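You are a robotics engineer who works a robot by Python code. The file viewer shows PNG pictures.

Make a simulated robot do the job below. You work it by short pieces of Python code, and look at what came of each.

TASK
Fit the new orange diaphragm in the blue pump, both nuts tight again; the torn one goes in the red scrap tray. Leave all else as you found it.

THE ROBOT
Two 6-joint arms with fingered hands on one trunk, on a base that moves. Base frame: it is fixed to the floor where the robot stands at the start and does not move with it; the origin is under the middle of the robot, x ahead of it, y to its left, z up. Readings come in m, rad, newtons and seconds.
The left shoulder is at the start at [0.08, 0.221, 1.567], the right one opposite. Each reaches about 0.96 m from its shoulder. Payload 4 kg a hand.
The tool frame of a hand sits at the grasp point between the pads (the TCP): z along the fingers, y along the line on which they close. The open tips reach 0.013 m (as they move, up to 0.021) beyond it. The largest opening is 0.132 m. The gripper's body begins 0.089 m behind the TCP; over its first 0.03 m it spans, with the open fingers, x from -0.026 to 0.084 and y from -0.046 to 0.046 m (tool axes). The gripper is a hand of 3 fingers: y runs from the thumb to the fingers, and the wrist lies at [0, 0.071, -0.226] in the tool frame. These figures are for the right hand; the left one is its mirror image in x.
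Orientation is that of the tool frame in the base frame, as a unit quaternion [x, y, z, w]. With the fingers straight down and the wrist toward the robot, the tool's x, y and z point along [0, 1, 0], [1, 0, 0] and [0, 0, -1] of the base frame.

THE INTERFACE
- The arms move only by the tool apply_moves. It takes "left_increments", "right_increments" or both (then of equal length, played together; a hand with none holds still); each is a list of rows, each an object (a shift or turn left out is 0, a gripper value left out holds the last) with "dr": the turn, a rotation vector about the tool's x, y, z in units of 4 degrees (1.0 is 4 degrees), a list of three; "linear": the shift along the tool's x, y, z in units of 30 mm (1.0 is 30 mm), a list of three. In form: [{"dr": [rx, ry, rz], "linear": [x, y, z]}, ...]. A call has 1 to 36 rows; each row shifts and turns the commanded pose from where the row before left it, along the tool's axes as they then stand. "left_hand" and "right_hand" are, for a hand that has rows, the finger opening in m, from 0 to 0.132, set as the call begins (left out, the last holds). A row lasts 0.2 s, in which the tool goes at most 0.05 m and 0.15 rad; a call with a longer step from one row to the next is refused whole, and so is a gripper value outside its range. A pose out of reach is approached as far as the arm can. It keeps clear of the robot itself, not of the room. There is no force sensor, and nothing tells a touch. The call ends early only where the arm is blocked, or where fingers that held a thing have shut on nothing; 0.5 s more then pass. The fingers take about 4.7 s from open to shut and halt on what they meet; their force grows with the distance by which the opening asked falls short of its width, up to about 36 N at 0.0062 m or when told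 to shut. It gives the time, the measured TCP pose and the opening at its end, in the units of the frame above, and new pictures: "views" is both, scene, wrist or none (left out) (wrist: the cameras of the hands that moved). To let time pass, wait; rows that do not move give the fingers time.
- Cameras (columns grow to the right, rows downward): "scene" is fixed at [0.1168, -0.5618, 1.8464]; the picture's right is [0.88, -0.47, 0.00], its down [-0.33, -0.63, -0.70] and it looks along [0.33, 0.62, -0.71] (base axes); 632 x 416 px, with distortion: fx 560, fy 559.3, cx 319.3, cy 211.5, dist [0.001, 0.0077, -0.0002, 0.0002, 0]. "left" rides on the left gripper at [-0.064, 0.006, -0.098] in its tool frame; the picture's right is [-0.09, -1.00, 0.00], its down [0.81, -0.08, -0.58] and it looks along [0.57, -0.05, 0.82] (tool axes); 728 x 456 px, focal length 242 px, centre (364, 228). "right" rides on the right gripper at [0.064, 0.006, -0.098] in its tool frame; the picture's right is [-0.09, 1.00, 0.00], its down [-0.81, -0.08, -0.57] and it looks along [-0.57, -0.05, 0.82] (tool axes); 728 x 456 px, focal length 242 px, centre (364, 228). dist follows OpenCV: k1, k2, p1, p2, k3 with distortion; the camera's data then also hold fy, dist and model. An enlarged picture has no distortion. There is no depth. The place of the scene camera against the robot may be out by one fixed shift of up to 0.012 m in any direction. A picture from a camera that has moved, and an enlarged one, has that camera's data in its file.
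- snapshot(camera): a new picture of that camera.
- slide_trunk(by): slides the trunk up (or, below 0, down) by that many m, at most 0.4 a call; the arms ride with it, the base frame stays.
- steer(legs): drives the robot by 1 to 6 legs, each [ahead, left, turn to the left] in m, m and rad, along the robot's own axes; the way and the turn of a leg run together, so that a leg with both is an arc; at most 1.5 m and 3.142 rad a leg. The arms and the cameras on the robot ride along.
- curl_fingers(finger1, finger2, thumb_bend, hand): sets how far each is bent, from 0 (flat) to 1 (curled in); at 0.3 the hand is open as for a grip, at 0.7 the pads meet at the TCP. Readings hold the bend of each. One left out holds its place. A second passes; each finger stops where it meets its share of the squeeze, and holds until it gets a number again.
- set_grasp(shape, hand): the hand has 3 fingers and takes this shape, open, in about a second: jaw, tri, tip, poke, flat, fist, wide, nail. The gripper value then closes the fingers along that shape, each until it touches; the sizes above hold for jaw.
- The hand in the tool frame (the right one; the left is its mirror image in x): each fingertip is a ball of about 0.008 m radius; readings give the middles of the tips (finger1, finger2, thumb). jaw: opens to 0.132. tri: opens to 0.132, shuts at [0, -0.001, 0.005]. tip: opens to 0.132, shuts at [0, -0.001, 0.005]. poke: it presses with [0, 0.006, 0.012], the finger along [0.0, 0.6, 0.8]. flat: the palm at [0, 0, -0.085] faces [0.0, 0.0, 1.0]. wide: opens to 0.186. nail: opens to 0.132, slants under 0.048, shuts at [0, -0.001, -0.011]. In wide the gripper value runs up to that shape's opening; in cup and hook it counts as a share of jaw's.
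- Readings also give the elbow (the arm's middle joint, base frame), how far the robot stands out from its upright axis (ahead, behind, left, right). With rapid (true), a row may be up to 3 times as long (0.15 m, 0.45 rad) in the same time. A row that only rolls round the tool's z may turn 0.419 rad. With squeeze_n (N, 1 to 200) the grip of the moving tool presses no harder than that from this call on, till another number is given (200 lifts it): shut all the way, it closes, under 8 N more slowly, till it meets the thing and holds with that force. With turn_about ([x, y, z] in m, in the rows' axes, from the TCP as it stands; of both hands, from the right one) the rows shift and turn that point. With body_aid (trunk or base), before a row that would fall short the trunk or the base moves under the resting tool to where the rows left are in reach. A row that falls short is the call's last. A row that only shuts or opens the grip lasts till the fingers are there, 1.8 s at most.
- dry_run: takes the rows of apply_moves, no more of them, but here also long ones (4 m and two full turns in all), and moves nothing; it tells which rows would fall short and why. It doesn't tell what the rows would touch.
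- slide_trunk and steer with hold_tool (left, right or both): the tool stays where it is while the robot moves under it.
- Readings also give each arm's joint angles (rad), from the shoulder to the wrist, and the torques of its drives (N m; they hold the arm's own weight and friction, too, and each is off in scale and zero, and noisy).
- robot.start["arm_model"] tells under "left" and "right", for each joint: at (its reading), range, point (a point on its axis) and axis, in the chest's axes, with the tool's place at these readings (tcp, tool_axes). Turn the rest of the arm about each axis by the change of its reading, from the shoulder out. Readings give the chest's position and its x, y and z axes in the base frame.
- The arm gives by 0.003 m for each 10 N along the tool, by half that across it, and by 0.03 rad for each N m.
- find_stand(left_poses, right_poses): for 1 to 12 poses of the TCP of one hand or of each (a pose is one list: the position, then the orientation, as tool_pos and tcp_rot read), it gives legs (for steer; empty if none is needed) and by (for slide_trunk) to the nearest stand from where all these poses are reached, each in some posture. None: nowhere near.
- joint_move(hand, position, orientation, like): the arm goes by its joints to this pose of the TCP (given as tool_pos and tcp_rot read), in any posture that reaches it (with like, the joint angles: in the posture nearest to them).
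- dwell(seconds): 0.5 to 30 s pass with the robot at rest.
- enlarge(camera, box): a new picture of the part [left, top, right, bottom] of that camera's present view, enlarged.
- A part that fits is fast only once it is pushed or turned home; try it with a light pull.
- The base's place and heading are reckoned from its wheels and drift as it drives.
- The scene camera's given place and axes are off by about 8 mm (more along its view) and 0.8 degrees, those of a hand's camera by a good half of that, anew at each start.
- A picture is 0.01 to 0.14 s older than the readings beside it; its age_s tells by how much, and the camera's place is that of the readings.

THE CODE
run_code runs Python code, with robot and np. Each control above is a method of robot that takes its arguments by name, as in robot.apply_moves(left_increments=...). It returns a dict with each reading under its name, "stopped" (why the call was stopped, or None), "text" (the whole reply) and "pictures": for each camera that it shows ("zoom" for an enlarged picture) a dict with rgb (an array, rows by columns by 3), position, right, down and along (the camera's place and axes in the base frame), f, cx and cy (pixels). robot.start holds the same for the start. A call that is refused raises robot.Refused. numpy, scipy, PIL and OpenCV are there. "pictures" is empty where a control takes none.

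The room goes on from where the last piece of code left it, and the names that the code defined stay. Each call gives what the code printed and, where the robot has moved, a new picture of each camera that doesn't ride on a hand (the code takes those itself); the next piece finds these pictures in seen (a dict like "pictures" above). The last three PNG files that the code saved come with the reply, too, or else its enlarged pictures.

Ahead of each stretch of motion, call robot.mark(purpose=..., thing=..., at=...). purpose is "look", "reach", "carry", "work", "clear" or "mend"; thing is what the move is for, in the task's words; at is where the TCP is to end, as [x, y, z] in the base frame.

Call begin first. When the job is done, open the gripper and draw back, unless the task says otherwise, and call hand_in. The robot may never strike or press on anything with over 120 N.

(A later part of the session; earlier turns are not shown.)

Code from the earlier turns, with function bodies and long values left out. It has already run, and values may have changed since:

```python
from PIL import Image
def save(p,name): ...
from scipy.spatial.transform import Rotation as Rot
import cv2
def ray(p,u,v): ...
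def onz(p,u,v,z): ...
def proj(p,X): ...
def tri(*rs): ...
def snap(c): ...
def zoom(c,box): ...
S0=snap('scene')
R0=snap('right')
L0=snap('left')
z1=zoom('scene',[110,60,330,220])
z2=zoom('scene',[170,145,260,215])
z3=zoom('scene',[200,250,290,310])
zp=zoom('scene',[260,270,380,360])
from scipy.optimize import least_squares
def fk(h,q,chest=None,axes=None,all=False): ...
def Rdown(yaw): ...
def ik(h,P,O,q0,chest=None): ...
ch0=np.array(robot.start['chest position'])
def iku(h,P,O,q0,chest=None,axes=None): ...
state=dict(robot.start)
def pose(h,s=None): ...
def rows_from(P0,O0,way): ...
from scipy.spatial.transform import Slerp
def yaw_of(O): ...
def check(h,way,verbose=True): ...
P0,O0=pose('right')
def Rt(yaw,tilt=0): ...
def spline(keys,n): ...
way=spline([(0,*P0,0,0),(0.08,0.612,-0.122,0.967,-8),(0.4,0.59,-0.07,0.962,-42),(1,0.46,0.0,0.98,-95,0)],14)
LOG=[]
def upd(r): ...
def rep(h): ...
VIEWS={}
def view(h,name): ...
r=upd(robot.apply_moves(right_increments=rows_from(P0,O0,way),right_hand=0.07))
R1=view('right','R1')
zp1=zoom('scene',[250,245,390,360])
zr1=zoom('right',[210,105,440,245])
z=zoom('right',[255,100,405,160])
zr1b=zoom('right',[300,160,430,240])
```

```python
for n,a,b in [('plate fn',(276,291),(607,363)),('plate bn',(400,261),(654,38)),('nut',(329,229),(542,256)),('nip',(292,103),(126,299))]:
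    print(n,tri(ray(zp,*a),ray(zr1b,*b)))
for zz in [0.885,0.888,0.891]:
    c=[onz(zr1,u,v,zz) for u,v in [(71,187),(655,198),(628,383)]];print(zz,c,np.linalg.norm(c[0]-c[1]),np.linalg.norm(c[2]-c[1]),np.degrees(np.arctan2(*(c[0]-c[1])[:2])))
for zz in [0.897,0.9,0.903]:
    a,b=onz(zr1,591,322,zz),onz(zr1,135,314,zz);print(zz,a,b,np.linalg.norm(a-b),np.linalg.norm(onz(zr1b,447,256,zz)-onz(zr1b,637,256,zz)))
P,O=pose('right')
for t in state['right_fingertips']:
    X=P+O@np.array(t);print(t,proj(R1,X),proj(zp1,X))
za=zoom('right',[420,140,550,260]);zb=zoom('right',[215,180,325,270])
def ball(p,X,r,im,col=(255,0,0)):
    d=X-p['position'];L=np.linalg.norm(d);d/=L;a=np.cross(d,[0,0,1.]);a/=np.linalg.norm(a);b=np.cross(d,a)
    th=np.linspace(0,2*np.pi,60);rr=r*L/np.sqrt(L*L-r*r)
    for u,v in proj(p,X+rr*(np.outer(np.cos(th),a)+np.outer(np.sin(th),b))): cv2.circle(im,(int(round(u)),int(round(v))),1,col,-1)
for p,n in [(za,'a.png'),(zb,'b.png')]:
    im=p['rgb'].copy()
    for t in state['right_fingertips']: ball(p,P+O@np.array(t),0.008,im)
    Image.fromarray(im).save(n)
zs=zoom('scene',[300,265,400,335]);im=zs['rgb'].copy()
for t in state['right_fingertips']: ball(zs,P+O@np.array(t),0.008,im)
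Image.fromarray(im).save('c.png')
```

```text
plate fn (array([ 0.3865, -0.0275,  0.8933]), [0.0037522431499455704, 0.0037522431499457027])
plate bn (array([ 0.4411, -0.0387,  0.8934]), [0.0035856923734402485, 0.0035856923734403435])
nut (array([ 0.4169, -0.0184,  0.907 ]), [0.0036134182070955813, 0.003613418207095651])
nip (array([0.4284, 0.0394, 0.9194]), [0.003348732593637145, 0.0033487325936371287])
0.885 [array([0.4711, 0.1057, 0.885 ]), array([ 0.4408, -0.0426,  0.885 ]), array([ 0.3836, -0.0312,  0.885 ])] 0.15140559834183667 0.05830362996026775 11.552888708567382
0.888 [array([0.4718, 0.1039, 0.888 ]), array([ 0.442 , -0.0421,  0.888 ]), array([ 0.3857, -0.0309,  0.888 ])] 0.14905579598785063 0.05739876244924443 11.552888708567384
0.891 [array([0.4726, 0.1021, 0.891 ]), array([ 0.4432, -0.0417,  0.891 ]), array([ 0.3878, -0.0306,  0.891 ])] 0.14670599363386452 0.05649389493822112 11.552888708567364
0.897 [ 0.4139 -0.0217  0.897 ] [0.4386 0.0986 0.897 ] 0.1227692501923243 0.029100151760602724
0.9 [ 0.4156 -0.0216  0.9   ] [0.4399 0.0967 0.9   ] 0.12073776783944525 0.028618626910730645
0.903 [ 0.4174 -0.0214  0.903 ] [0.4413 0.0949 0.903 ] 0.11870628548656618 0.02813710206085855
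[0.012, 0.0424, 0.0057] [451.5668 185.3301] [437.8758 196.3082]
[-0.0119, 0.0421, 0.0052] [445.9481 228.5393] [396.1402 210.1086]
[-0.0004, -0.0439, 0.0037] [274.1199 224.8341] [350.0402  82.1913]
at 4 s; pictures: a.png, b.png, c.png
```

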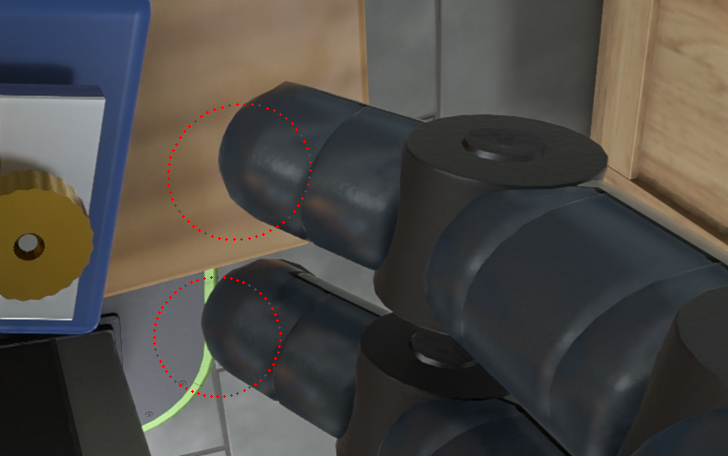

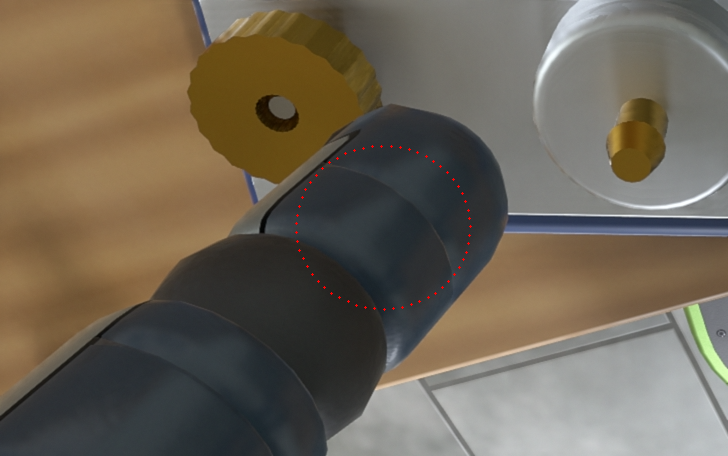

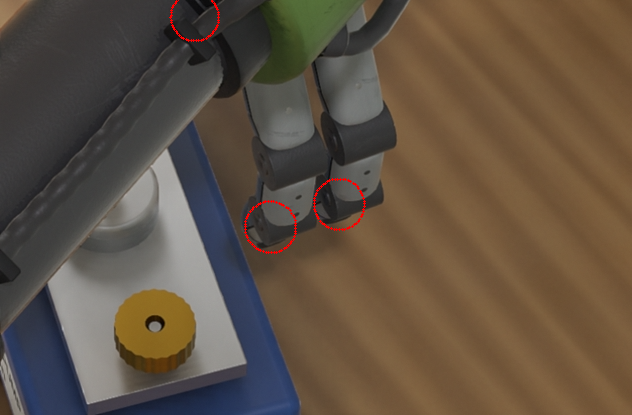

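```python
def tiles(h,name,boxes):
    out=[]
    for b in boxes:
        z=zoom(h,b); 
        if h!='scene': z['P'],z['O']=pose(h)
        z['h']=h; out.append(z)
    VIEWS[name+'_t']=out; return out
for z in (zr1,zr1b,za,zb): z['P'],z['O']=pose('right'); z['h']='right'
ZA1,ZB1=za,zb; TIPS1=np.array(state['right_fingertips'])
P0,O0=pose('right')
way=spline([(0,*P0,yaw_of(O0)),(1,0.418,-0.018,0.945,-133)],7)
rows=rows_from(P0,O0,way)
print(robot.dry_run(right_increments=rows)['text'])
robot.mark(purpose='reach',thing='near nut of the pump',at=[0.418,-0.018,0.945])
r=upd(robot.apply_moves(right_increments=rows,right_hand=0.04));rep('right')
R2=view('right','R2');save(R2,'a.png')
```

```text
every row is in reach
right fingertips at the last pose, as now bent (base frame): [[0.398, -0.057, 0.939], [0.38, -0.041, 0.939], [0.448, 0.014, 0.94]]
right t 6.4 pos [ 0.4169 -0.0192  0.9451] yaw -132.8 zaxis [-0.     0.004 -1.   ] w 0.0387 stop None
  tips [[0.012, 0.0267, 0.0058], [-0.0117, 0.0267, 0.0046], [-0.0003, -0.0288, 0.0043]] q [-0.478, -0.155, 0.0, 1.775, 0.269, -0.963, 2.721] tq [0.17, 7.03, 0.06, 6.39, -0.18, 0.52, -0.02] chest [0.0027, 0.0017, 1.5677]
at 6 s; pictures: scene, a.png
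```

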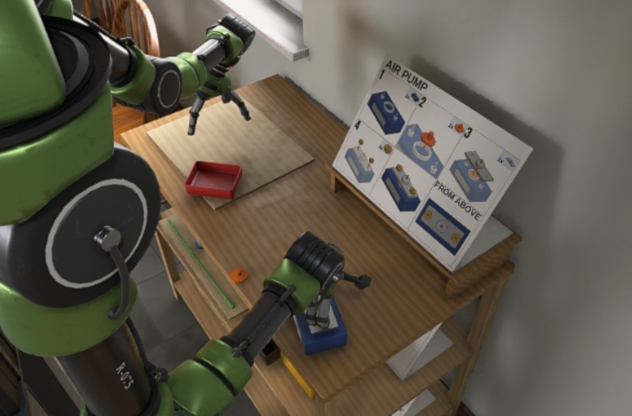

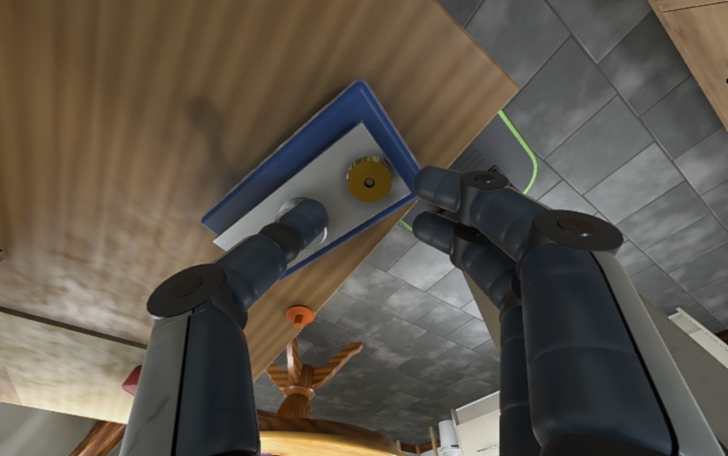

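```python
def zv(h,box):
    z=zoom(h,box); z['h']=h
    if h!='scene': z['P'],z['O']=pose(h); z['tips']=np.array(state[h+'_fingertips'])
    return z
zr2=zv('right',[310,110,470,210]);save(zr2,'a.png')
zr2b=zv('right',[190,180,350,280]);save(zr2b,'b.png')
zs2=zv('scene',[275,260,385,360]);save(zs2,'c.png')
for p in [R0,R1,R2,zr2]:
    print(p['O'].T@(p['position']-p['P']),p['O'].T@p['right'],p['O'].T@p['along'],p['f'],p['cx'],p['cy'])
```

```text
[ 0.0633  0.0049 -0.0967] [-0.0938  0.9956 -0.    ] [-0.5735 -0.054   0.8175] 242.2 364.0 228.0
[ 0.0633  0.007  -0.0959] [-0.0937  0.9956 -0.0011] [-0.5738 -0.0531  0.8172] 242.2 364.0 228.0
[ 0.0641  0.0045 -0.0964] [-0.0931  0.9957  0.0001] [-0.5715 -0.0535  0.8189] 242.2 364.0 228.0
[ 0.0641  0.0045 -0.0964] [-0.0931  0.9957  0.0001] [-0.5715 -0.0535  0.8189] 1102.1 245.7 537.4
at 6 s; pictures: a.png, b.png, c.png
```

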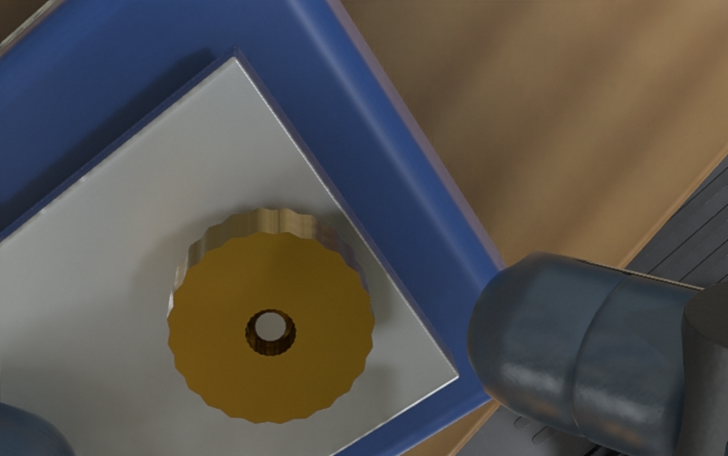

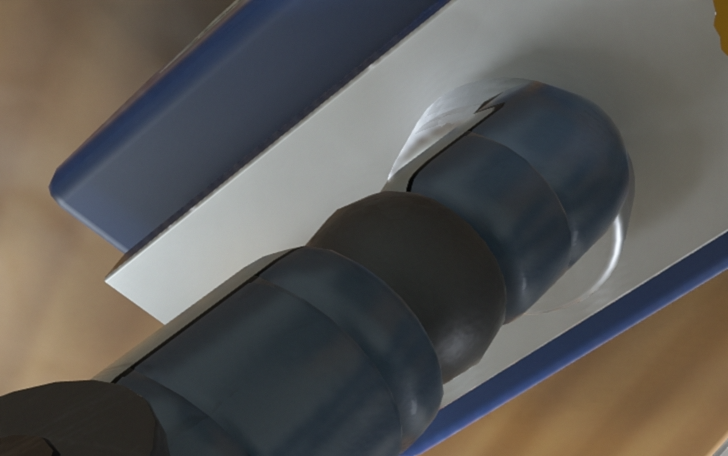

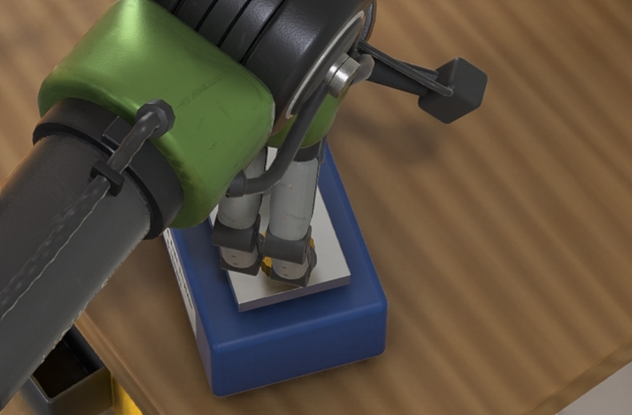

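```python
CAM0={'right':(np.array([0.0636,0.0057,-0.0968]),),'left':(np.array([-0.0636,0.0057,-0.0968]),)}
def corr(p,c,dv=None):
    # corrected camera: c = 6 vector (shift, rotvec) in tool frame (hand) or base frame (scene)
    q=dict(p)
    if p['h']=='scene': O=np.eye(3); pos=p['position']
    else:
        O=p['O']; pos=0.5*(p['position']+p['P']+O@CAM0[p['h']][0])
    Rr=Rot.from_rotvec(O@c[3:]+(0 if dv is None else dv[3:])).as_matrix()
    q['position']=pos+O@c[:3]+(0 if dv is None else dv[:3])
    for k in('right','down','along'): q[k]=Rr@p[k]
    return q
def toolcam(p,c):
    s=1 if p['h']=='right' else -1
    q=dict(p);Rr=Rot.from_rotvec(c[3:]).as_matrix()
    al=np.array([-0.573*s,-0.0535,0.818]);al/=np.linalg.norm(al)
    ri=np.array([-0.0935,0.9956*s,0]);ri-=al*(ri@al);ri/=np.linalg.norm(ri)
    q['position']=CAM0[p['h']][0]+c[:3];q['along']=Rr@al;q['right']=Rr@ri;q['down']=Rr@np.cross(al,ri)
    return q
for p in (zp,S0,z2,z3,z1): p['h']='scene'
R0['h']='right';L0['h']='left'
PN=['cx','cy','ang','zp','hl','hw','d','zn','znip']
PV=dict(cx=0.429,cy=0.039,ang=0.2,zp=0.89,hl=0.073,hw=0.028,d=0.059,zn=0.904,znip=0.918)
def ppt(v,n):
    a=np.array([np.sin(v['ang']),np.cos(v['ang']),0]);b=np.array([a[1],-a[0],0]);c=np.array([v['cx'],v['cy'],0]);Z=np.array([0,0,1.])
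    if n in('fn','bn','ff','bf'): return c+b*v['hw']*(1 if n[0]=='b' else -1)+a*v['hl']*(1 if n[1]=='f' else -1)+Z*v['zp']
    if n=='n1': return c-a*v['d']+Z*v['zn']
    if n=='n2': return c+a*v['d']+Z*v['zn']
    if n=='nip': return c+Z*v['znip']
OBS=[('S',zp,'fn',276,291),('S',zp,'bn',400,261),('S',zp,'n1',329,229),('S',zp,'nip',292,103),
('R1',zr1b,'fn',607,363),('R1',zr1b,'bn',654,38),('R1',zr1b,'n1',542,256),('R1',zr1b,'nip',126,299),('R1',zr1,'bf',71,187),('R1',zr1,'n2',135,314),
('R2',zr2,'bn',235,57),('R2',zr2,'fn',458,377),('R2',zr2,'n1',271,332),('R2',zr2b,'bf',105,280),('R0',R0,'bn',50.4,22.1)]
TIPO=[(ZA1,TIPS1[0],[(219,160),(230,195)]),(ZA1,TIPS1[1],[(202,322),(215,360)]),(ZB1,TIPS1[2],[(507,205),(495,165),(490,255)]),
(zr2,zr2['tips'][0],[(467,335),(480,295),(480,375)]),(zr2b,zr2['tips'][2],[(629,170),(615,130),(615,210)])]
CC={'scene':np.zeros(6),'right':np.zeros(6),'left':np.zeros(6)}
def bundle(tipw=1.0,show=True):
    global DV
    vs=sorted({o[0] for o in OBS if o[0]!='S'})
    def un(x):
        v=dict(zip(PN,x[:len(PN)]));k=len(PN)
        cc={'scene':x[k:k+6],'right':x[k+6:k+12],'left':x[k+12:k+18]};k+=18
        return v,cc,{n:x[k+6*i:k+6*i+6] for i,n in enumerate(vs)}
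    def f(x,parts=False):
        v,cc,dv=un(x);r=[];r2=[];r3=[]
        for n,p,pt,u,w in OBS:
            q=corr(p,cc[p['h']],dv.get(n)); r+=list((proj(q,ppt(v,pt))-[u,w])/1.2)
        for p,t,uv in TIPO:
            q=toolcam(p,cc[p['h']])
            for u,w in uv:
                o,d=ray(q,u,w); r2.append(tipw*(np.linalg.norm(np.cross(t-o,d))-0.008)/0.0007)
        r3+=list(cc['scene']/[.008,.008,.008,.012,.012,.012])
        for h in('right','left'): r3+=list(cc[h]/[.003,.003,.003,.006,.006,.006])
        for n in vs: r3+=list(dv[n]/[.0006,.0006,.0006,.002,.002,.002])
        return (r,r2,r3) if parts else np.r_[r,r2,r3]
    x0=np.r_[[PV[k] for k in PN],CC['scene'],CC['right'],CC['left'],np.zeros(6*len(vs))]
    s=least_squares(f,x0,x_scale=0.001);v,cc,DV=un(s.x);PV.update(v);CC.update(cc)
    sd=np.sqrt(np.diag(np.linalg.pinv(s.jac.T@s.jac)))
    if show:
        print({k:(round(v[k],4),round(sd[i],4)) for i,k in enumerate(PN)});print(cc)
        for a in f(s.x,True): print(np.round(a,1))
bundle(0);bundle(1)
print(ppt(PV,'n1'),ppt(PV,'n2'))
```

```text
{'cx': (np.float64(0.4273), np.float64(0.0011)), 'cy': (np.float64(0.0394), np.float64(0.0009)), 'ang': (np.float64(0.2009), np.float64(0.0052)), 'zp': (np.float64(0.892), np.float64(0.0034)), 'hl': (np.float64(0.0732), np.float64(0.0005)), 'hw': (np.float64(0.0279), np.float64(0.0002)), 'd': (np.float64(0.0585), np.float64(0.0005)), 'zn': (np.float64(0.906), np.float64(0.0033)), 'znip': (np.float64(0.9202), np.float64(0.0033))}
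{'scene': array([-0.0002, -0.0015,  0.0005, -0.0034, -0.0038,  0.0056]), 'right': array([-0.0044, -0.002 ,  0.0001,  0.0036,  0.0038,  0.0001]), 'left': array([-0., -0.,  0., -0.,  0., -0.])}
[-0.   0.2  0.2 -0.4 -0.   0.3 -0.1 -0.  -0.8 -0.2  0.5 -0.1  0.4 -0.1
 -0.1 -0.  -0.4  0.6  0.3  0.2 -0.2  0.6  0.5 -0.4 -0.2  0.1 -0.2 -0.5
 -0.   0.1]
[-0. -0. -0. -0.  0.  0.  0. -0. -0. -0.  0. -0.  0.]
[-0.  -0.2  0.1 -0.3 -0.3  0.5 -1.5 -0.7  0.   0.6  0.6  0.  -0.  -0.
  0.  -0.   0.  -0.  -0.  -0.1  0.  -0.1  0.   0.1 -0.1 -0.2  0.1  0.3
 -0.2  0.4  0.1  0.3 -0.2 -0.2 -0.  -0.5]
{'cx': (np.float64(0.4281), np.float64(0.0008)), 'cy': (np.float64(0.0402), np.float64(0.0008)), 'ang': (np.float64(0.204), np.float64(0.0041)), 'zp': (np.float64(0.8891), np.float64(0.0015)), 'hl': (np.float64(0.073), np.float64(0.0005)), 'hw': (np.float64(0.0278), np.float64(0.0002)), 'd': (np.float64(0.0582), np.float64(0.0004)), 'zn': (np.float64(0.9032), np.float64(0.0015)), 'znip': (np.float64(0.9174), np.float64(0.0015))}
{'scene': array([ 0.0005,  0.0001, -0.0018, -0.0035, -0.0026,  0.0037]), 'right': array([-0.0045, -0.0034,  0.0034,  0.0023,  0.0048,  0.003 ]), 'left': array([ 0., -0.,  0., -0., -0.,  0.])}
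[ 0.   0.1  0.  -0.5 -0.1  0.2  0.   0.2 -0.9 -0.1  0.5 -0.3  0.4 -0.2
  0.1  0.1 -0.6  0.5  0.3  0.2 -0.   0.7  0.5 -0.5 -0.1  0.2 -0.3 -0.4
  0.3 -0.4]
[ 0.1  0.5 -0.3 -0.2  0.2  0.3 -0.1 -0.7 -1.2 -0.7 -0.3 -0.3 -0.8]
[ 0.1  0.  -0.2 -0.3 -0.2  0.3 -1.5 -1.1  1.1  0.4  0.8  0.5  0.  -0.
  0.  -0.  -0.   0.   0.3  0.3 -0.2  0.1 -0.3 -0.2  0.2 -0.7  0.2  0.1
 -0.3  0.6 -0.5  0.5  0.1  0.   0.2 -0.4]
[ 0.4163 -0.0168  0.9032] [0.4399 0.0973 0.9032]
at 6 s; pictures: none, as the robot has not moved
```

```python
def estpose(p,dv=None):
    q=corr(p,CC[p['h']],dv); O=p['O'] if dv is None else Rot.from_rotvec(dv[3:]).as_matrix()@p['O']
    return q['position']-O@(CAM0[p['h']][0]+CC[p['h']][:3]),O
CMD={'right':estpose(zr2,DV['R2']),'left':estpose(L0)}
print(CMD['right'][0])
def go(h,way,grip=None,sq=None,dry=False,**kw):
    rows=rows_from(*CMD[h],way)
    if dry:
        print(robot.dry_run(**{h+'_increments':rows})['text'].split('\n')[0], '| max step',round(max(np.linalg.norm(r['linear']) for r in rows)*.03,3),round(max(np.linalg.norm(r['dr']) for r in rows)*np.radians(4),3)); return
    a={h+'_increments':rows}
    if grip is not None: a[h+'_hand']=grip
    if sq is not None: a['squeeze_n']=sq
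    r=upd(robot.apply_moves(**a,**kw))
    CMD[h]=way[-1] if r['stopped'] is None else pose(h)
    rep(h); P,O=pose(h); print('  err mm',((P-way[-1][0])*1000).round(1),'rot',Rot.from_matrix(O@way[-1][1].T).as_rotvec().round(4))
    return r
NOFF=np.array([0,0.001,0])
def nutpose(xy,z,yaw):
    O=Rdown(yaw); return np.array([xy[0],xy[1],z])-O@NOFF,O
def lin(a,b,n,ease=False):
    s=np.linspace(0,1,n+1)[1:]
    if ease: s=0.5*(s+ (1-np.cos(np.pi*s))/2)
    sl=Slerp([0,1],Rot.from_matrix([a[1],b[1]]))
    return [(a[0]+(b[0]-a[0])*t,sl(min(t,1)).as_matrix()) for t in s]
N1=ppt(PV,'n1');N2=ppt(PV,'n2')
g=nutpose(N1,0.9037,-135)
robot.mark(purpose='reach',thing='near nut of the pump',at=g[0].tolist())
go('right',lin(CMD['right'],g,5,True),grip=0.035)
zr3=zv('right',[270,110,480,270]);save(zr3,'a.png')
zs3=zv('scene',[275,270,385,360]);save(zs3,'b.png')
```

```text
[ 0.4172 -0.0186  0.945 ]
right t 7.9 pos [ 0.4185 -0.0173  0.9025] yaw -135.0 zaxis [ 0.002 -0.005 -1.   ] w 0.0353 stop None
  tips [[0.0125, 0.0257, 0.0049], [-0.0115, 0.0252, 0.0053], [-0.0001, -0.0262, 0.0037]] q [-0.496, -0.14, 0.0, 1.642, 0.243, -0.838, 2.751] tq [0.85, 7.89, 0.52, 6.19, 0.03, 0.3, 0.06] chest [0.0028, 0.0018, 1.5677]
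  err mm [ 1.4 -1.2 -1.2] rot [-0.0052 -0.0022 -0.0005]
at 8 s; pictures: scene, a.png, b.png
```

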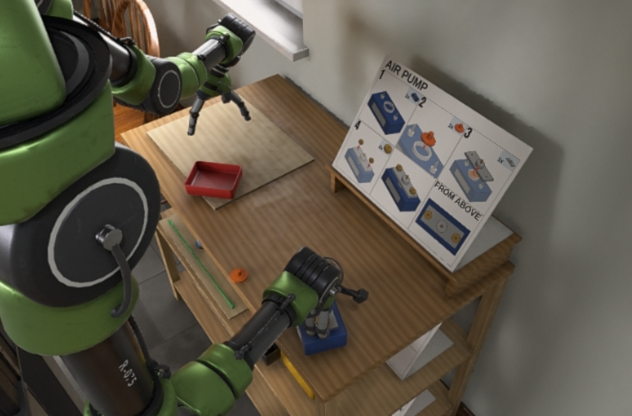

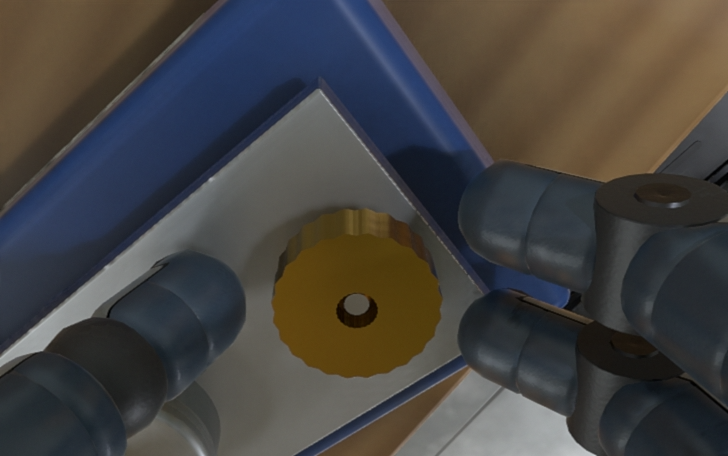

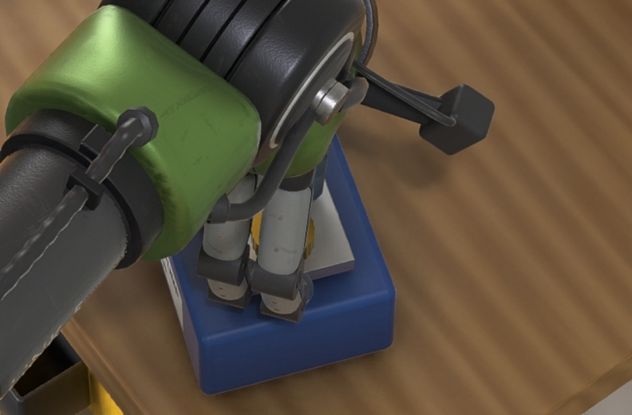

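```python
OBS+=[('R3',zr3,'bn',320,88),('R3',zr3,'n1',357,310)]
TIPO+=[(zr3,zr3['tips'][0],[(458,215),(470,245)]),(zr3,zr3['tips'][1],[(458,338),(470,367)]),(zr3,zr3['tips'][2],[(246,302),(236,274),(238,328)])]
bundle()
def intool(p,n,pt):
    P,O=estpose(p,DV[n]); return O.T@(ppt(PV,pt)-P),P
print(intool(zr3,'R3','n1'),ppt(PV,'n1'),CMD['right'][0])
```

```text
{'cx': (np.float64(0.4286), np.float64(0.0006)), 'cy': (np.float64(0.0399), np.float64(0.0007)), 'ang': (np.float64(0.2032), np.float64(0.004)), 'zp': (np.float64(0.8894), np.float64(0.0013)), 'hl': (np.float64(0.0729), np.float64(0.0005)), 'hw': (np.float64(0.0277), np.float64(0.0002)), 'd': (np.float64(0.0581), np.float64(0.0004)), 'zn': (np.float64(0.9034), np.float64(0.0012)), 'znip': (np.float64(0.9177), np.float64(0.0013))}
{'scene': array([ 0.0009,  0.0004, -0.0023, -0.0037, -0.0031,  0.0039]), 'right': array([-0.0045, -0.0034,  0.0032,  0.0022,  0.0058,  0.002 ]), 'left': array([ 0.,  0.,  0., -0.,  0., -0.])}
[ 0.1  0.1 -0.1 -0.5 -0.1  0.2  0.   0.2 -0.8 -0.1  0.6 -0.3  0.3 -0.2
  0.1  0.1 -0.5  0.4  0.4  0.2  0.1  0.6  0.5 -0.5 -0.3  0.2 -0.3 -0.4
  0.5 -0.4 -0.2  0.2  0.4  0.1]
[-0.1  0.3 -0.5 -0.5  0.4  0.4  0.1 -0.9 -1.3 -0.9 -0.1 -0.2 -0.6  0.8
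  1.1 -0.2  0.3  0.1  0.6 -0.6]
[ 0.1  0.  -0.3 -0.3 -0.3  0.3 -1.5 -1.1  1.1  0.4  1.   0.3  0.   0.
  0.  -0.   0.  -0.   0.4  0.1 -0.4  0.  -0.5 -0.1  0.4 -0.8  0.  -0.1
 -0.5  0.6  0.1  0.4 -0.   0.  -0.1 -0.5 -1.   0.3  0.4  0.2  0.3  0.2]
(array([-0.0005,  0.0003, -0.0004]), array([ 0.4175, -0.0172,  0.903 ])) [ 0.4169 -0.0171  0.9034] [ 0.4171 -0.0161  0.9037]
at 8 s; pictures: none, as the robot has not moved
```

```python
N1=ppt(PV,'n1');N2=ppt(PV,'n2')
CMD['right']=(np.array([0.4176,-0.0168,0.9032]),Rdown(-135))
robot.mark(purpose='work',thing='near nut of the pump',at=CMD['right'][0].tolist())
go('right',[CMD['right']],grip=0.0,sq=36)
zr4=zv('right',[270,110,480,270]);save(zr4,'a.png')
go('right',[nutpose(N1,0.9032,y) for y in (-130,-125,-120,-115)])
zr5=zv('right',[270,110,480,270]);save(zr5,'b.png')
zs5=zv('scene',[275,270,385,360]);save(zs5,'c.png')
```

```text
right t 9.8 pos [ 0.4179 -0.0158  0.9014] yaw -135.2 zaxis [ 0.002 -0.005 -1.   ] w 0.0205 stop None
  tips [[0.0121, 0.0142, 0.0042], [-0.012, 0.0156, 0.0043], [-0.0003, -0.0179, 0.0031]] q [-0.496, -0.14, 0.0, 1.639, 0.241, -0.836, 2.754] tq [0.26, 6.48, 0.42, 6.18, 0.23, -0.37, 0.31] chest [0.0052, 0.0017, 1.5675]
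  err mm [ 0.3  1.  -1.8] rot [-0.0052 -0.0022 -0.0031]
right t 11.3 pos [ 0.4181 -0.0152  0.9024] yaw -115.3 zaxis [ 0.005 -0.005 -1.   ] w 0.0203 stop None
  tips [[0.0121, 0.0142, 0.0042], [-0.012, 0.0156, 0.0043], [-0.0003, -0.0179, 0.0031]] q [-0.433, -0.11, 0.0, 1.611, 0.511, -0.99, 2.269] tq [0.13, 5.94, 0.22, 6.24, 0.85, -0.67, 0.44] chest [0.0055, 0.0016, 1.5675]
  err mm [ 0.8  1.  -0.8] rot [-0.0052 -0.005  -0.0051]
at 11 s; pictures: scene, a.png, b.png, c.png
```

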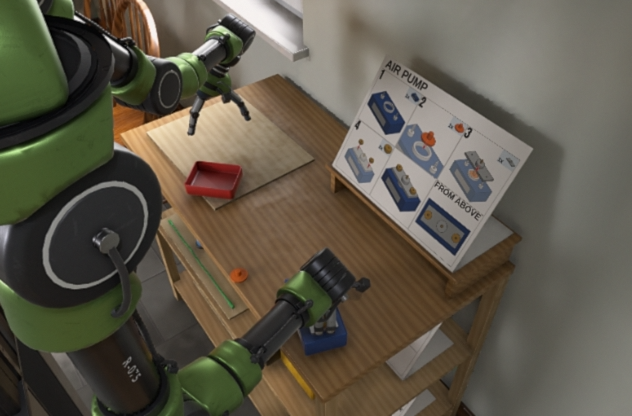

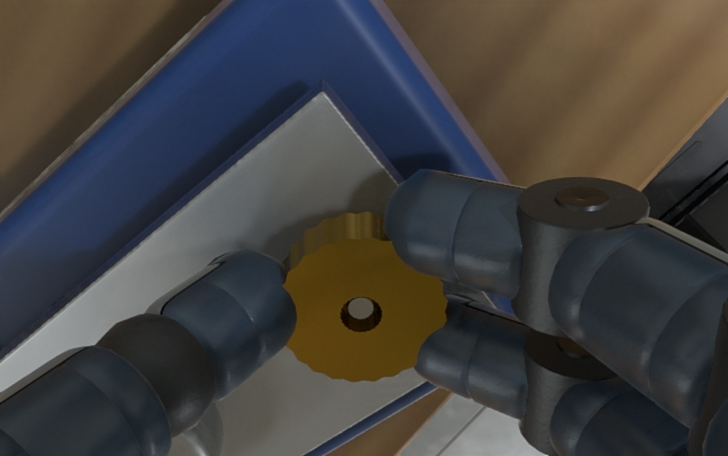

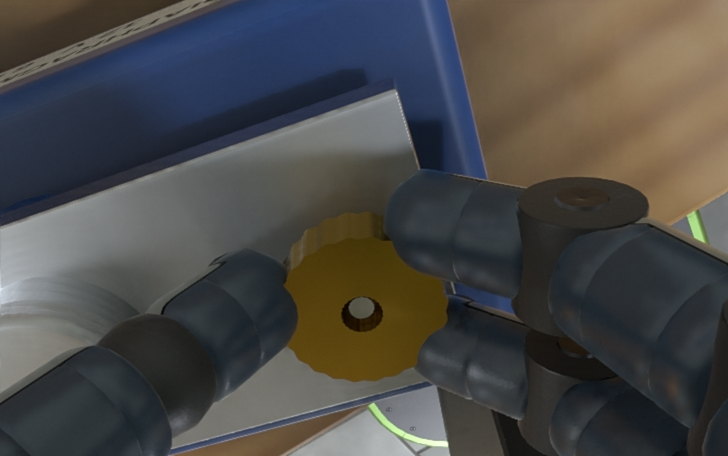

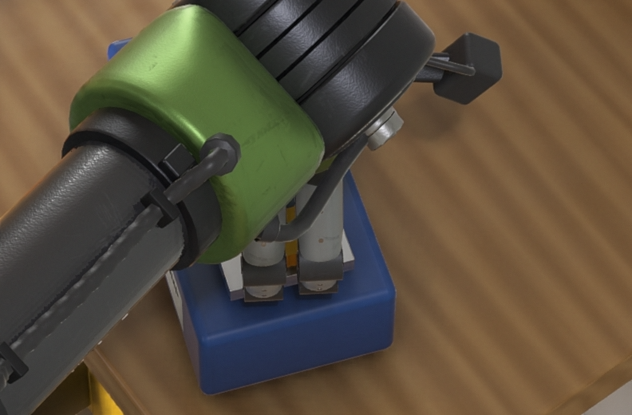

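```python
def turnway(xy,z0,z1,y0,y1,step=7.5):
    n=int(np.ceil(abs(y1-y0)/step)); s=np.linspace(0,1,n+1)[1:]
    return [nutpose(xy,z0+(z1-z0)*t,y0+(y1-y0)*t) for t in s]
w=turnway(N1,0.9032,0.9045,-115,-5,6)
go('right',w,dry=True)
check('right',w)
```

```text
right hand would fall short: row 19 (row 19: joint 5 at its end (1 is at the shoulder); short by 0.001 m and 0.105 rad; no clear posture reaches the last pose from here; it does with the base 0.0 m ahead and -0.1 to the left; it does with the tool turned by [0.262, -0.017, 0.0] rad about the base axes; with body_aid the robot looks for a place from which the rows are in reach) | max step 0.0 0.101
min [-0.451 -0.097  0.     1.25   0.381 -2.049  0.611  0.   ] 
max [-0.364  0.206  0.     1.601  0.7   -1.062  2.148  0.   ]
at 11 s; pictures: scene
```

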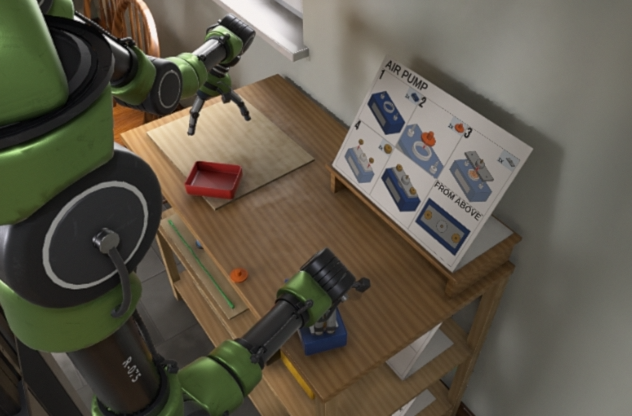

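```python
w=turnway(N1,0.9032,0.9042,-115,-18,6)
go('right',w)
zr6=zv('right',[270,110,480,270]);save(zr6,'a.png')
zr6b=zv('right',[314,180,434,256]);save(zr6b,'b.png')
zs6=zv('scene',[275,270,385,360]);save(zs6,'c.png')
```

```text
right t 15.2 pos [ 0.4155 -0.0139  0.902 ] yaw -18.1 zaxis [ 0.002 -0.006 -1.   ] w 0.0204 stop None
  tips [[0.0121, 0.0142, 0.0042], [-0.012, 0.0156, 0.0043], [-0.0003, -0.0179, 0.0031]] q [-0.431, 0.175, 0.0, 1.286, 0.487, -1.963, 0.82] tq [2.03, 11.89, 0.11, 5.32, -0.68, -1.69, 0.62] chest [0.0039, 0.0037, 1.5687]
  err mm [-0.4  2.9 -2.2] rot [-0.006  -0.0019 -0.0013]
at 15 s; pictures: scene, a.png, b.png, c.png
```

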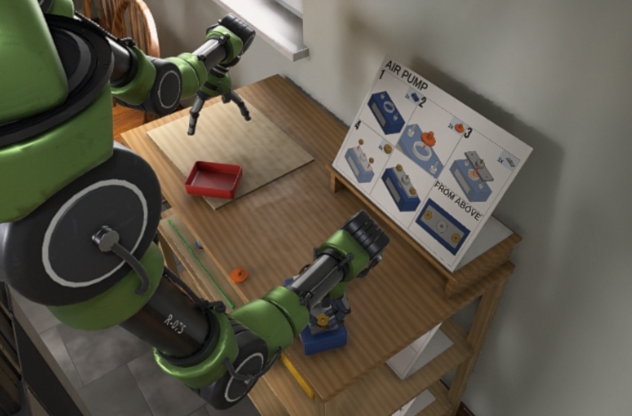

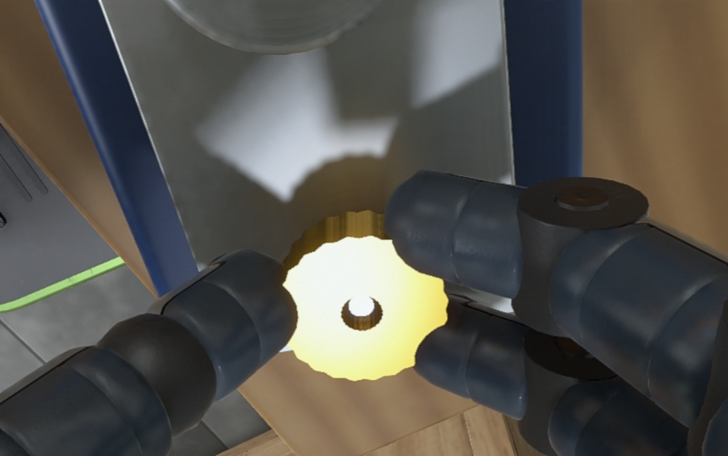

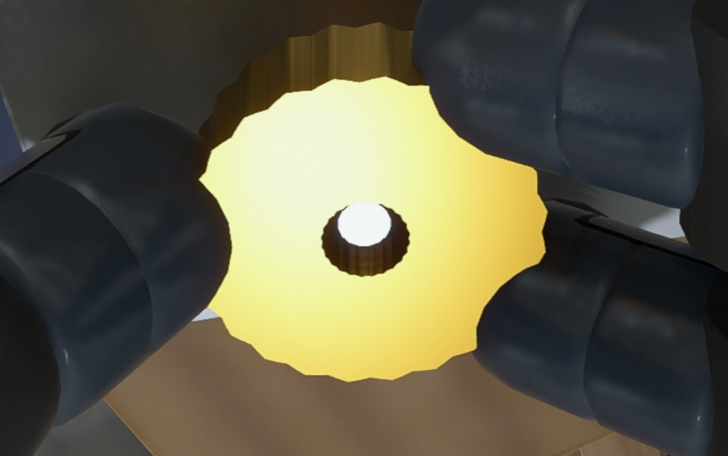

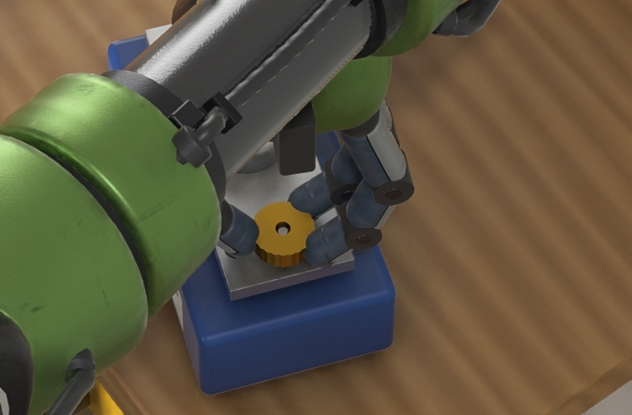

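```python
print(state['robot x, y, heading'],state['text'][-520:])
print([onz(R1,u,v,0) for u,v in [(555,62),(548,200),(260,405),(350,395),(80,340),(100,370)]])
for d in [[-0.07,0,0],[-0.1,0.1,0],[-0.11,0.1,0],[-0.11,0.15,0],[-0.12,0.15,0],[-0.13,0.15,0],[-0.12,0.2,0],[-0.13,0.2,0]]:
    out=[]
    for P in (N1,N2):
        qs=np.array([np.r_[iku('right',P+[0,0,0.002],Rdown(y),[-0.5,0.3,0,1.2,0,-2,0],ch0+d)] for y in range(-10,61,10)])
        out+=[qs[:,5].min().round(2),qs[:,3].min().round(2),qs[:,7].max().round(4)]
    ql,e=iku('left',np.array([0.4286,0.04,0.885]),Rdown(100),[-0.5,0.3,0,1.2,-0.5,-1.2,-2],ch0+d)
    print(d,out,ql.round(2),round(e,4))
```

```text
[-0.0003, -0.0046, -0.004] 43], [-0.0003, -0.0179, 0.0031]]
right_joint angles: [-0.431, 0.175, 0.0, 1.286, 0.487, -1.963, 0.82]
right_joint torques: [2.03, 11.89, 0.11, 5.32, -0.68, -1.69, 0.62]
right_elbow: [0.1764, -0.1753, 1.2028]
right joints allow a turn about the tool's z of: [2.094, 0.0]
trunk travel left (down, up): [-0.82, 0.02]
robot x, y, heading: [-0.0003, -0.0046, -0.004]
stands out: [0.581, 0.29, 0.651, 0.312]
chest position: [0.0039, 0.0037, 1.5687]
chest axes: [[1.0, 0.0, -0.0029], [0.0, 1.0, -0.0023], [0.0029, 0.0023, 1.0]]
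[array([ 0.3811, -0.7016,  0.    ]), array([-0.2234, -0.8188,  0.    ]), array([-2.3893,  1.7023,  0.    ]), array([-2.3146,  0.658 ,  0.    ]), array([-0.8929,  2.569 ,  0.    ]), array([-1.3579,  2.8098,  0.    ])]
[-0.07, 0, 0] [np.float64(-2.03), np.float64(0.87), np.float64(0.0), np.float64(-1.71), np.float64(0.21), np.float64(0.0201)] [-0.27  0.14  0.    1.28  0.68 -1.17 -4.47] 0.0
[-0.1, 0.1, 0] [np.float64(-2.04), np.float64(0.91), np.float64(0.0), np.float64(-1.76), np.float64(0.21), np.float64(0.0034)] [-0.45  0.34  0.    1.    0.67 -1.   -4.36] 0.0
[-0.11, 0.1, 0] [np.float64(-2.02), np.float64(0.84), np.float64(0.0), np.float64(-1.72), np.float64(0.21), np.float64(0.0092)] [-0.44  0.37  0.    0.95  0.68 -0.99 -4.38] 0.0
[-0.11, 0.15, 0] [np.float64(-2.04), np.float64(0.9), np.float64(0.0), np.float64(-1.84), np.float64(0.41), np.float64(0.0)] [-0.53  0.46  0.    0.81  0.68 -0.9  -4.34] 0.0
[-0.12, 0.15, 0] [np.float64(-2.02), np.float64(0.83), np.float64(0.0), np.float64(-1.76), np.float64(0.21), np.float64(0.0032)] [-0.52  0.5   0.    0.74  0.69 -0.88 -4.37] 0.0
[-0.13, 0.15, 0] [np.float64(-1.99), np.float64(0.76), np.float64(0.0), np.float64(-1.72), np.float64(0.21), np.float64(0.0093)] [-0.51  0.55  0.    0.67  0.71 -0.86 -4.41] 0.0
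[-0.12, 0.2, 0] [np.float64(-2.03), np.float64(0.85), np.float64(0.0), np.float64(-1.87), np.float64(0.5), np.float64(0.0)] [-0.6   0.67  0.    0.45  0.76 -0.74 -4.42] 0.0
[-0.13, 0.2, 0] [np.float64(-2.0), np.float64(0.78), np.float64(0.0), np.float64(-1.8), np.float64(0.21), np.float64(0.0003)] [-0.59  0.79  0.    0.21  0.86 -0.66 -4.56] 0.0013
at 15 s; pictures: none, as the robot has not moved
```

```python
def onplane(p,u,v,k,val):
    o,d=ray(p,u,v);return o+d*(val-o[k])/d[k]
tc=toolcam(zr6,CC['right'])
print('f1 hub',onplane(tc,582,197,0,0.0215),onplane(tc,648,205,0,0.0205),onplane(tc,519,195,0,0.0205))
sc=corr(zs6,CC['scene']);P,O=estpose(zr6)
st=dict(sc);st['position']=O.T@(sc['position']-P)
for k in('right','down','along'): st[k]=O.T@sc[k]
print('f2 hubs',onplane(st,363,238,0,-0.0215),onplane(st,396,192,0,-0.0215),onplane(st,381,236,0,-0.0215),'nut',onplane(st,283,228,2,-0.001))
print('thumb knuckle closed',[onplane(tc,u,v,0,0) for u,v in [(100,345),(150,314),(215,385),(158,372)]])
tc3=toolcam(zr3,CC['right'])
print('thumb knuckle open',[onplane(tc3,u,v,0,0) for u,v in [(47,352),(100,318),(167,385),(107,377)]])
print('f1 hub open',onplane(tc3,660,194,0,0.0215))
save(view('right','R6'),'a.png')
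```

```text
f1 hub [ 0.0215  0.0297 -0.0131] [ 0.0205  0.0373 -0.0149] [ 0.0205  0.023  -0.0087]
f2 hubs [-0.0215  0.0328 -0.015 ] [-0.0215  0.0459 -0.0455] [-0.0215  0.0406 -0.0145] nut [-0.0017  0.0021 -0.001 ]
thumb knuckle closed [array([ 0.    , -0.0401, -0.0057]), array([ 0.    , -0.0339,  0.0023]), array([-0.    , -0.0201, -0.018 ]), array([ 0.    , -0.0291, -0.0139])]
thumb knuckle open [array([ 0.    , -0.0484, -0.0065]), array([ 0.    , -0.0424,  0.0023]), array([ 0.    , -0.0271, -0.0172]), array([ 0.    , -0.0366, -0.0142])]
f1 hub open [ 0.0215  0.0388 -0.0142]
at 15 s; pictures: a.png
```

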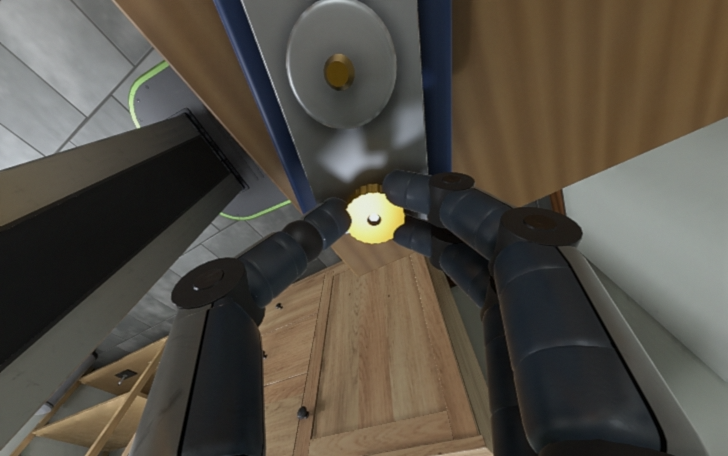

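```python
def back(xy,z,y1,grip=0.032,arc=0.004):
    P,O=CMD['right'];y0=yaw_of(O);n=int(np.ceil(abs(y1-y0)/8.2));s=np.linspace(0,1,n+1)[1:]
    c0=P+O@NOFF
    w=[(P,O)]+[nutpose(c0[:2]+(xy[:2]-c0[:2])*t,P[2]+(z-P[2])*t+arc*min(1,np.sin(np.pi*t)*1.6),y0+(y1-y0)*t) for t in s]
    return go('right',w,grip=grip)
def stroke(xy,dz,y1,sq=15,step=7):
    P,O=CMD['right'];y0=yaw_of(O)
    return go('right',[(P,O)]+turnway(xy,P[2],P[2]+dz,y0,y1,step),grip=0.0,sq=sq)
def nutz(): return zv('right',[314,180,434,256])
back(N1,0.9042,-138)
zr7=nutz();save(zr7,'a.png')
zr7b=zv('right',[270,110,480,270]);save(zr7b,'b.png')
```

```text
right t 19.9 pos [ 0.4167 -0.0167  0.9038] yaw -138.1 zaxis [-0.001 -0.002 -1.   ] w 0.0322 stop None
  tips [[0.0121, 0.0249, 0.0046], [-0.0123, 0.024, 0.0046], [-0.0001, -0.0238, 0.0038]] q [-0.506, -0.143, 0.0, 1.648, 0.199, -0.826, 2.829] tq [1.34, 7.32, 0.15, 6.5, -0.01, 0.45, 0.06] chest [0.0026, 0.0021, 1.5678]
  err mm [-0.9 -0.3 -0.4] rot [-0.0018  0.0008 -0.0009]
at 20 s; pictures: scene, a.png, b.png
```

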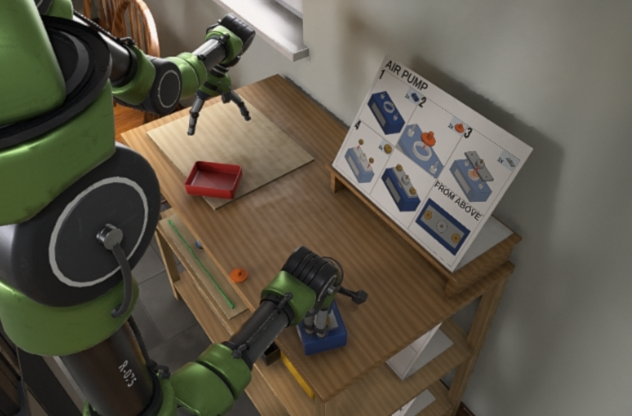

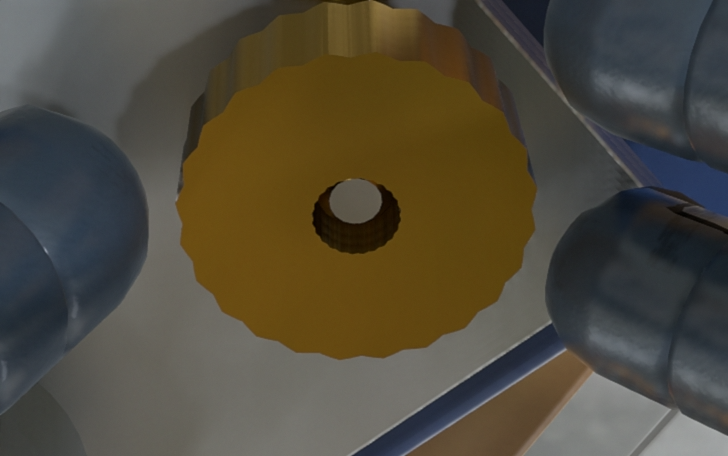

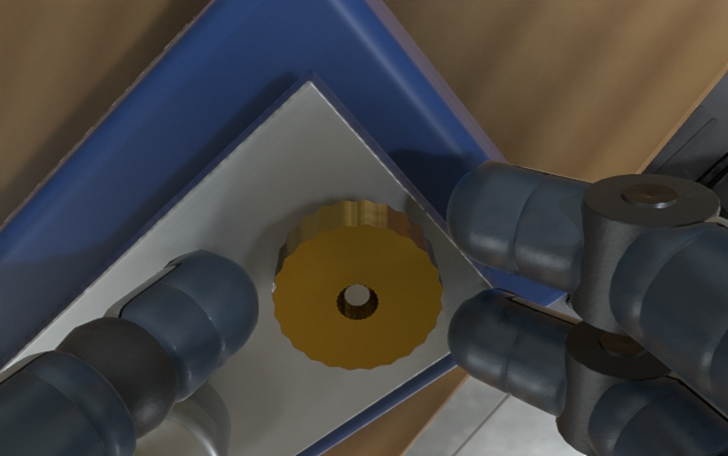

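```python
stroke(N1,0.0015,-18)
zr8=nutz();save(zr8,'a.png')
zs8=zv('scene',[275,270,385,360]);save(zs8,'b.png')
```

```text
right t 25.1 pos [ 0.4149 -0.0157  0.9046] yaw -18.1 zaxis [ 0.002 -0.003 -1.   ] w 0.0199 stop None
  tips [[0.0123, 0.0154, 0.0052], [-0.0124, 0.0163, 0.0053], [-0.0004, -0.0176, 0.0024]] q [-0.429, 0.173, 0.0, 1.295, 0.487, -1.967, 0.819] tq [1.1, 15.82, -0.14, 6.8, 0.05, -0.54, 0.06] chest [0.0048, 0.0029, 1.5679]
  err mm [-1.   1.1 -1.1] rot [-0.0032 -0.0024 -0.0024]
at 25 s; pictures: scene, a.png, b.png
```

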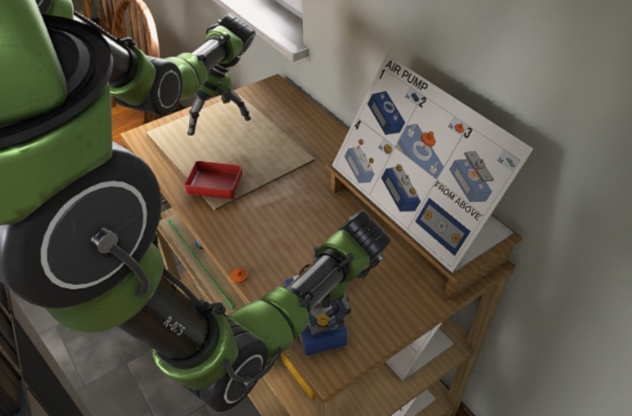

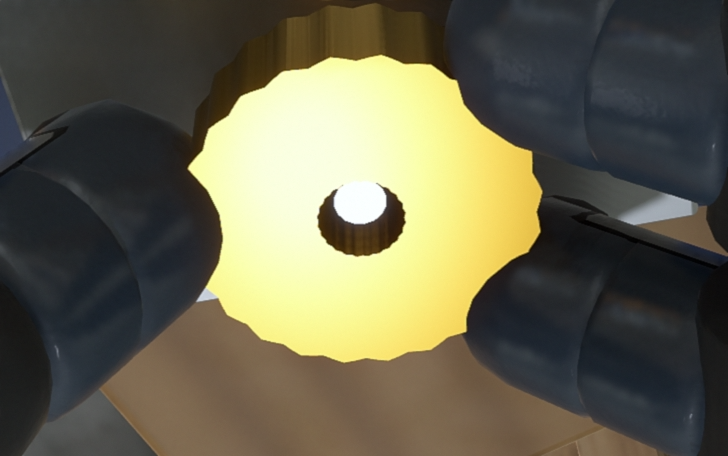

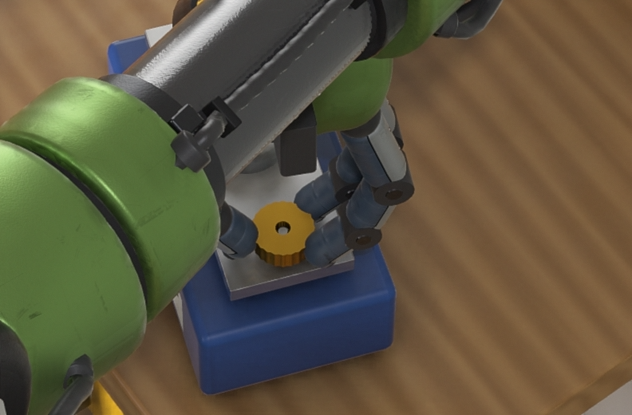

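```python
from scipy import ndimage as ndi
def crescent(z):
    g=z['rgb'][:,:,0].astype(float); sub=g[150:310,290:435]
    top=np.percentile(sub,70); m=sub<0.62*top
    lab,n=ndi.label(m); 
    best=None
    for i in range(1,n+1):
        ys,xs=np.nonzero(lab==i)
        if len(ys)<300 or xs.min()==0 or ys.min()==0 or xs.max()==sub.shape[1]-1 or ys.max()==sub.shape[0]-1: continue
        if best is None or len(ys)>len(best[0]): best=(ys,xs,i)
    if best is None: return None
    ys,xs,i=best; uc=(xs.min()+xs.max())/2; c=int(uc)
    return dict(u=uc+290,vb=ys.max()+150,w=xs.max()-xs.min()+1,th=float((lab[:,c-4:c+5]==i).sum()/9))
for z in (zr6b,zr7,zr8): print(crescent(z))
TURN={'n1':237}
ims=[]
last=crescent(zr8)['th']
for i in range(2):
    back(N1,0.9034+0.0003*i,-138)
    stroke(N1,0.0018,-18); TURN['n1']+=120
    z=nutz();c=crescent(z);print('>>',TURN,c);ims.append(z['rgb'])
    if c is None or c['th']-last>5: break
    last=c['th']
Image.fromarray(np.vstack(ims)).save('a.png')
save(zv('scene',[275,270,385,360]),'b.png')
```

```text
{'u': np.float64(365.0), 'vb': np.int64(276), 'w': np.int64(89), 'th': 30.22222222222222}
{'u': np.float64(356.0), 'vb': np.int64(253), 'w': np.int64(89), 'th': 30.11111111111111}
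{'u': np.float64(361.0), 'vb': np.int64(255), 'w': np.int64(89), 'th': 31.77777777777778}
right t 29.8 pos [ 0.4161 -0.0158  0.903 ] yaw -137.8 zaxis [ 0.003 -0.012 -1.   ] w 0.032 stop None
  tips [[0.0115, 0.0232, 0.0047], [-0.012, 0.0237, 0.0052], [0.0001, -0.0252, 0.0048]] q [-0.511, -0.143, 0.0, 1.646, 0.185, -0.829, 2.836] tq [0.4, 6.6, 0.06, 7.22, 0.01, 0.52, 0.05] chest [0.0023, 0.0019, 1.5673]
  err mm [-1.5  0.6 -0.4] rot [-0.0124 -0.0032  0.0035]
right t 35.0 pos [ 0.4148 -0.0172  0.9029] yaw -18.3 zaxis [ 0.001 -0.004 -1.   ] w 0.0197 stop None
  tips [[0.0122, 0.0174, 0.0037], [-0.012, 0.0151, 0.0045], [0.0005, -0.018, 0.0025]] q [-0.428, 0.175, 0.0, 1.29, 0.489, -1.967, 0.82] tq [-0.5, 14.97, 0.82, 6.59, 0.67, -0.51, -0.21] chest [0.0039, 0.0023, 1.5668]
  err mm [-1.1 -0.4 -2.3] rot [-0.0044 -0.0007 -0.0052]
>> {'n1': 357} {'u': np.float64(362.0), 'vb': np.int64(260), 'w': np.int64(89), 'th': 35.22222222222222}
right t 39.7 pos [ 0.4158 -0.0149  0.9032] yaw -137.8 zaxis [-0.004 -0.005 -1.   ] w 0.0317 stop None
  tips [[0.012, 0.0243, 0.0047], [-0.0121, 0.0235, 0.0062], [0.0002, -0.0248, 0.0041]] q [-0.508, -0.141, 0.0, 1.648, 0.194, -0.834, 2.833] tq [0.64, 8.33, 0.49, 6.1, -0.02, 0.44, 0.1] chest [0.0033, 0.0028, 1.5673]
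  err mm [-1.8  1.5 -0.5] rot [-0.0047  0.0043  0.0035]
right t 45.0 pos [ 0.4158 -0.0153  0.904 ] yaw -17.8 zaxis [-0.002 -0.001 -1.   ] w 0.0205 stop None
  tips [[0.0127, 0.0164, 0.0046], [-0.0119, 0.0146, 0.0044], [0.0003, -0.0192, 0.0023]] q [-0.428, 0.175, 0.0, 1.292, 0.489, -1.972, 0.815] tq [-0.43, 12.69, 0.53, 6.13, 1.08, -0.91, -0.18] chest [0.0038, 0.0006, 1.5673]
  err mm [-0.1  1.5 -1.5] rot [-0.0012  0.0016  0.0032]
>> {'n1': 477} {'u': np.float64(357.0), 'vb': np.int64(257), 'w': np.int64(89), 'th': 36.666666666666664}
at 45 s; pictures: scene, a.png, b.png
```

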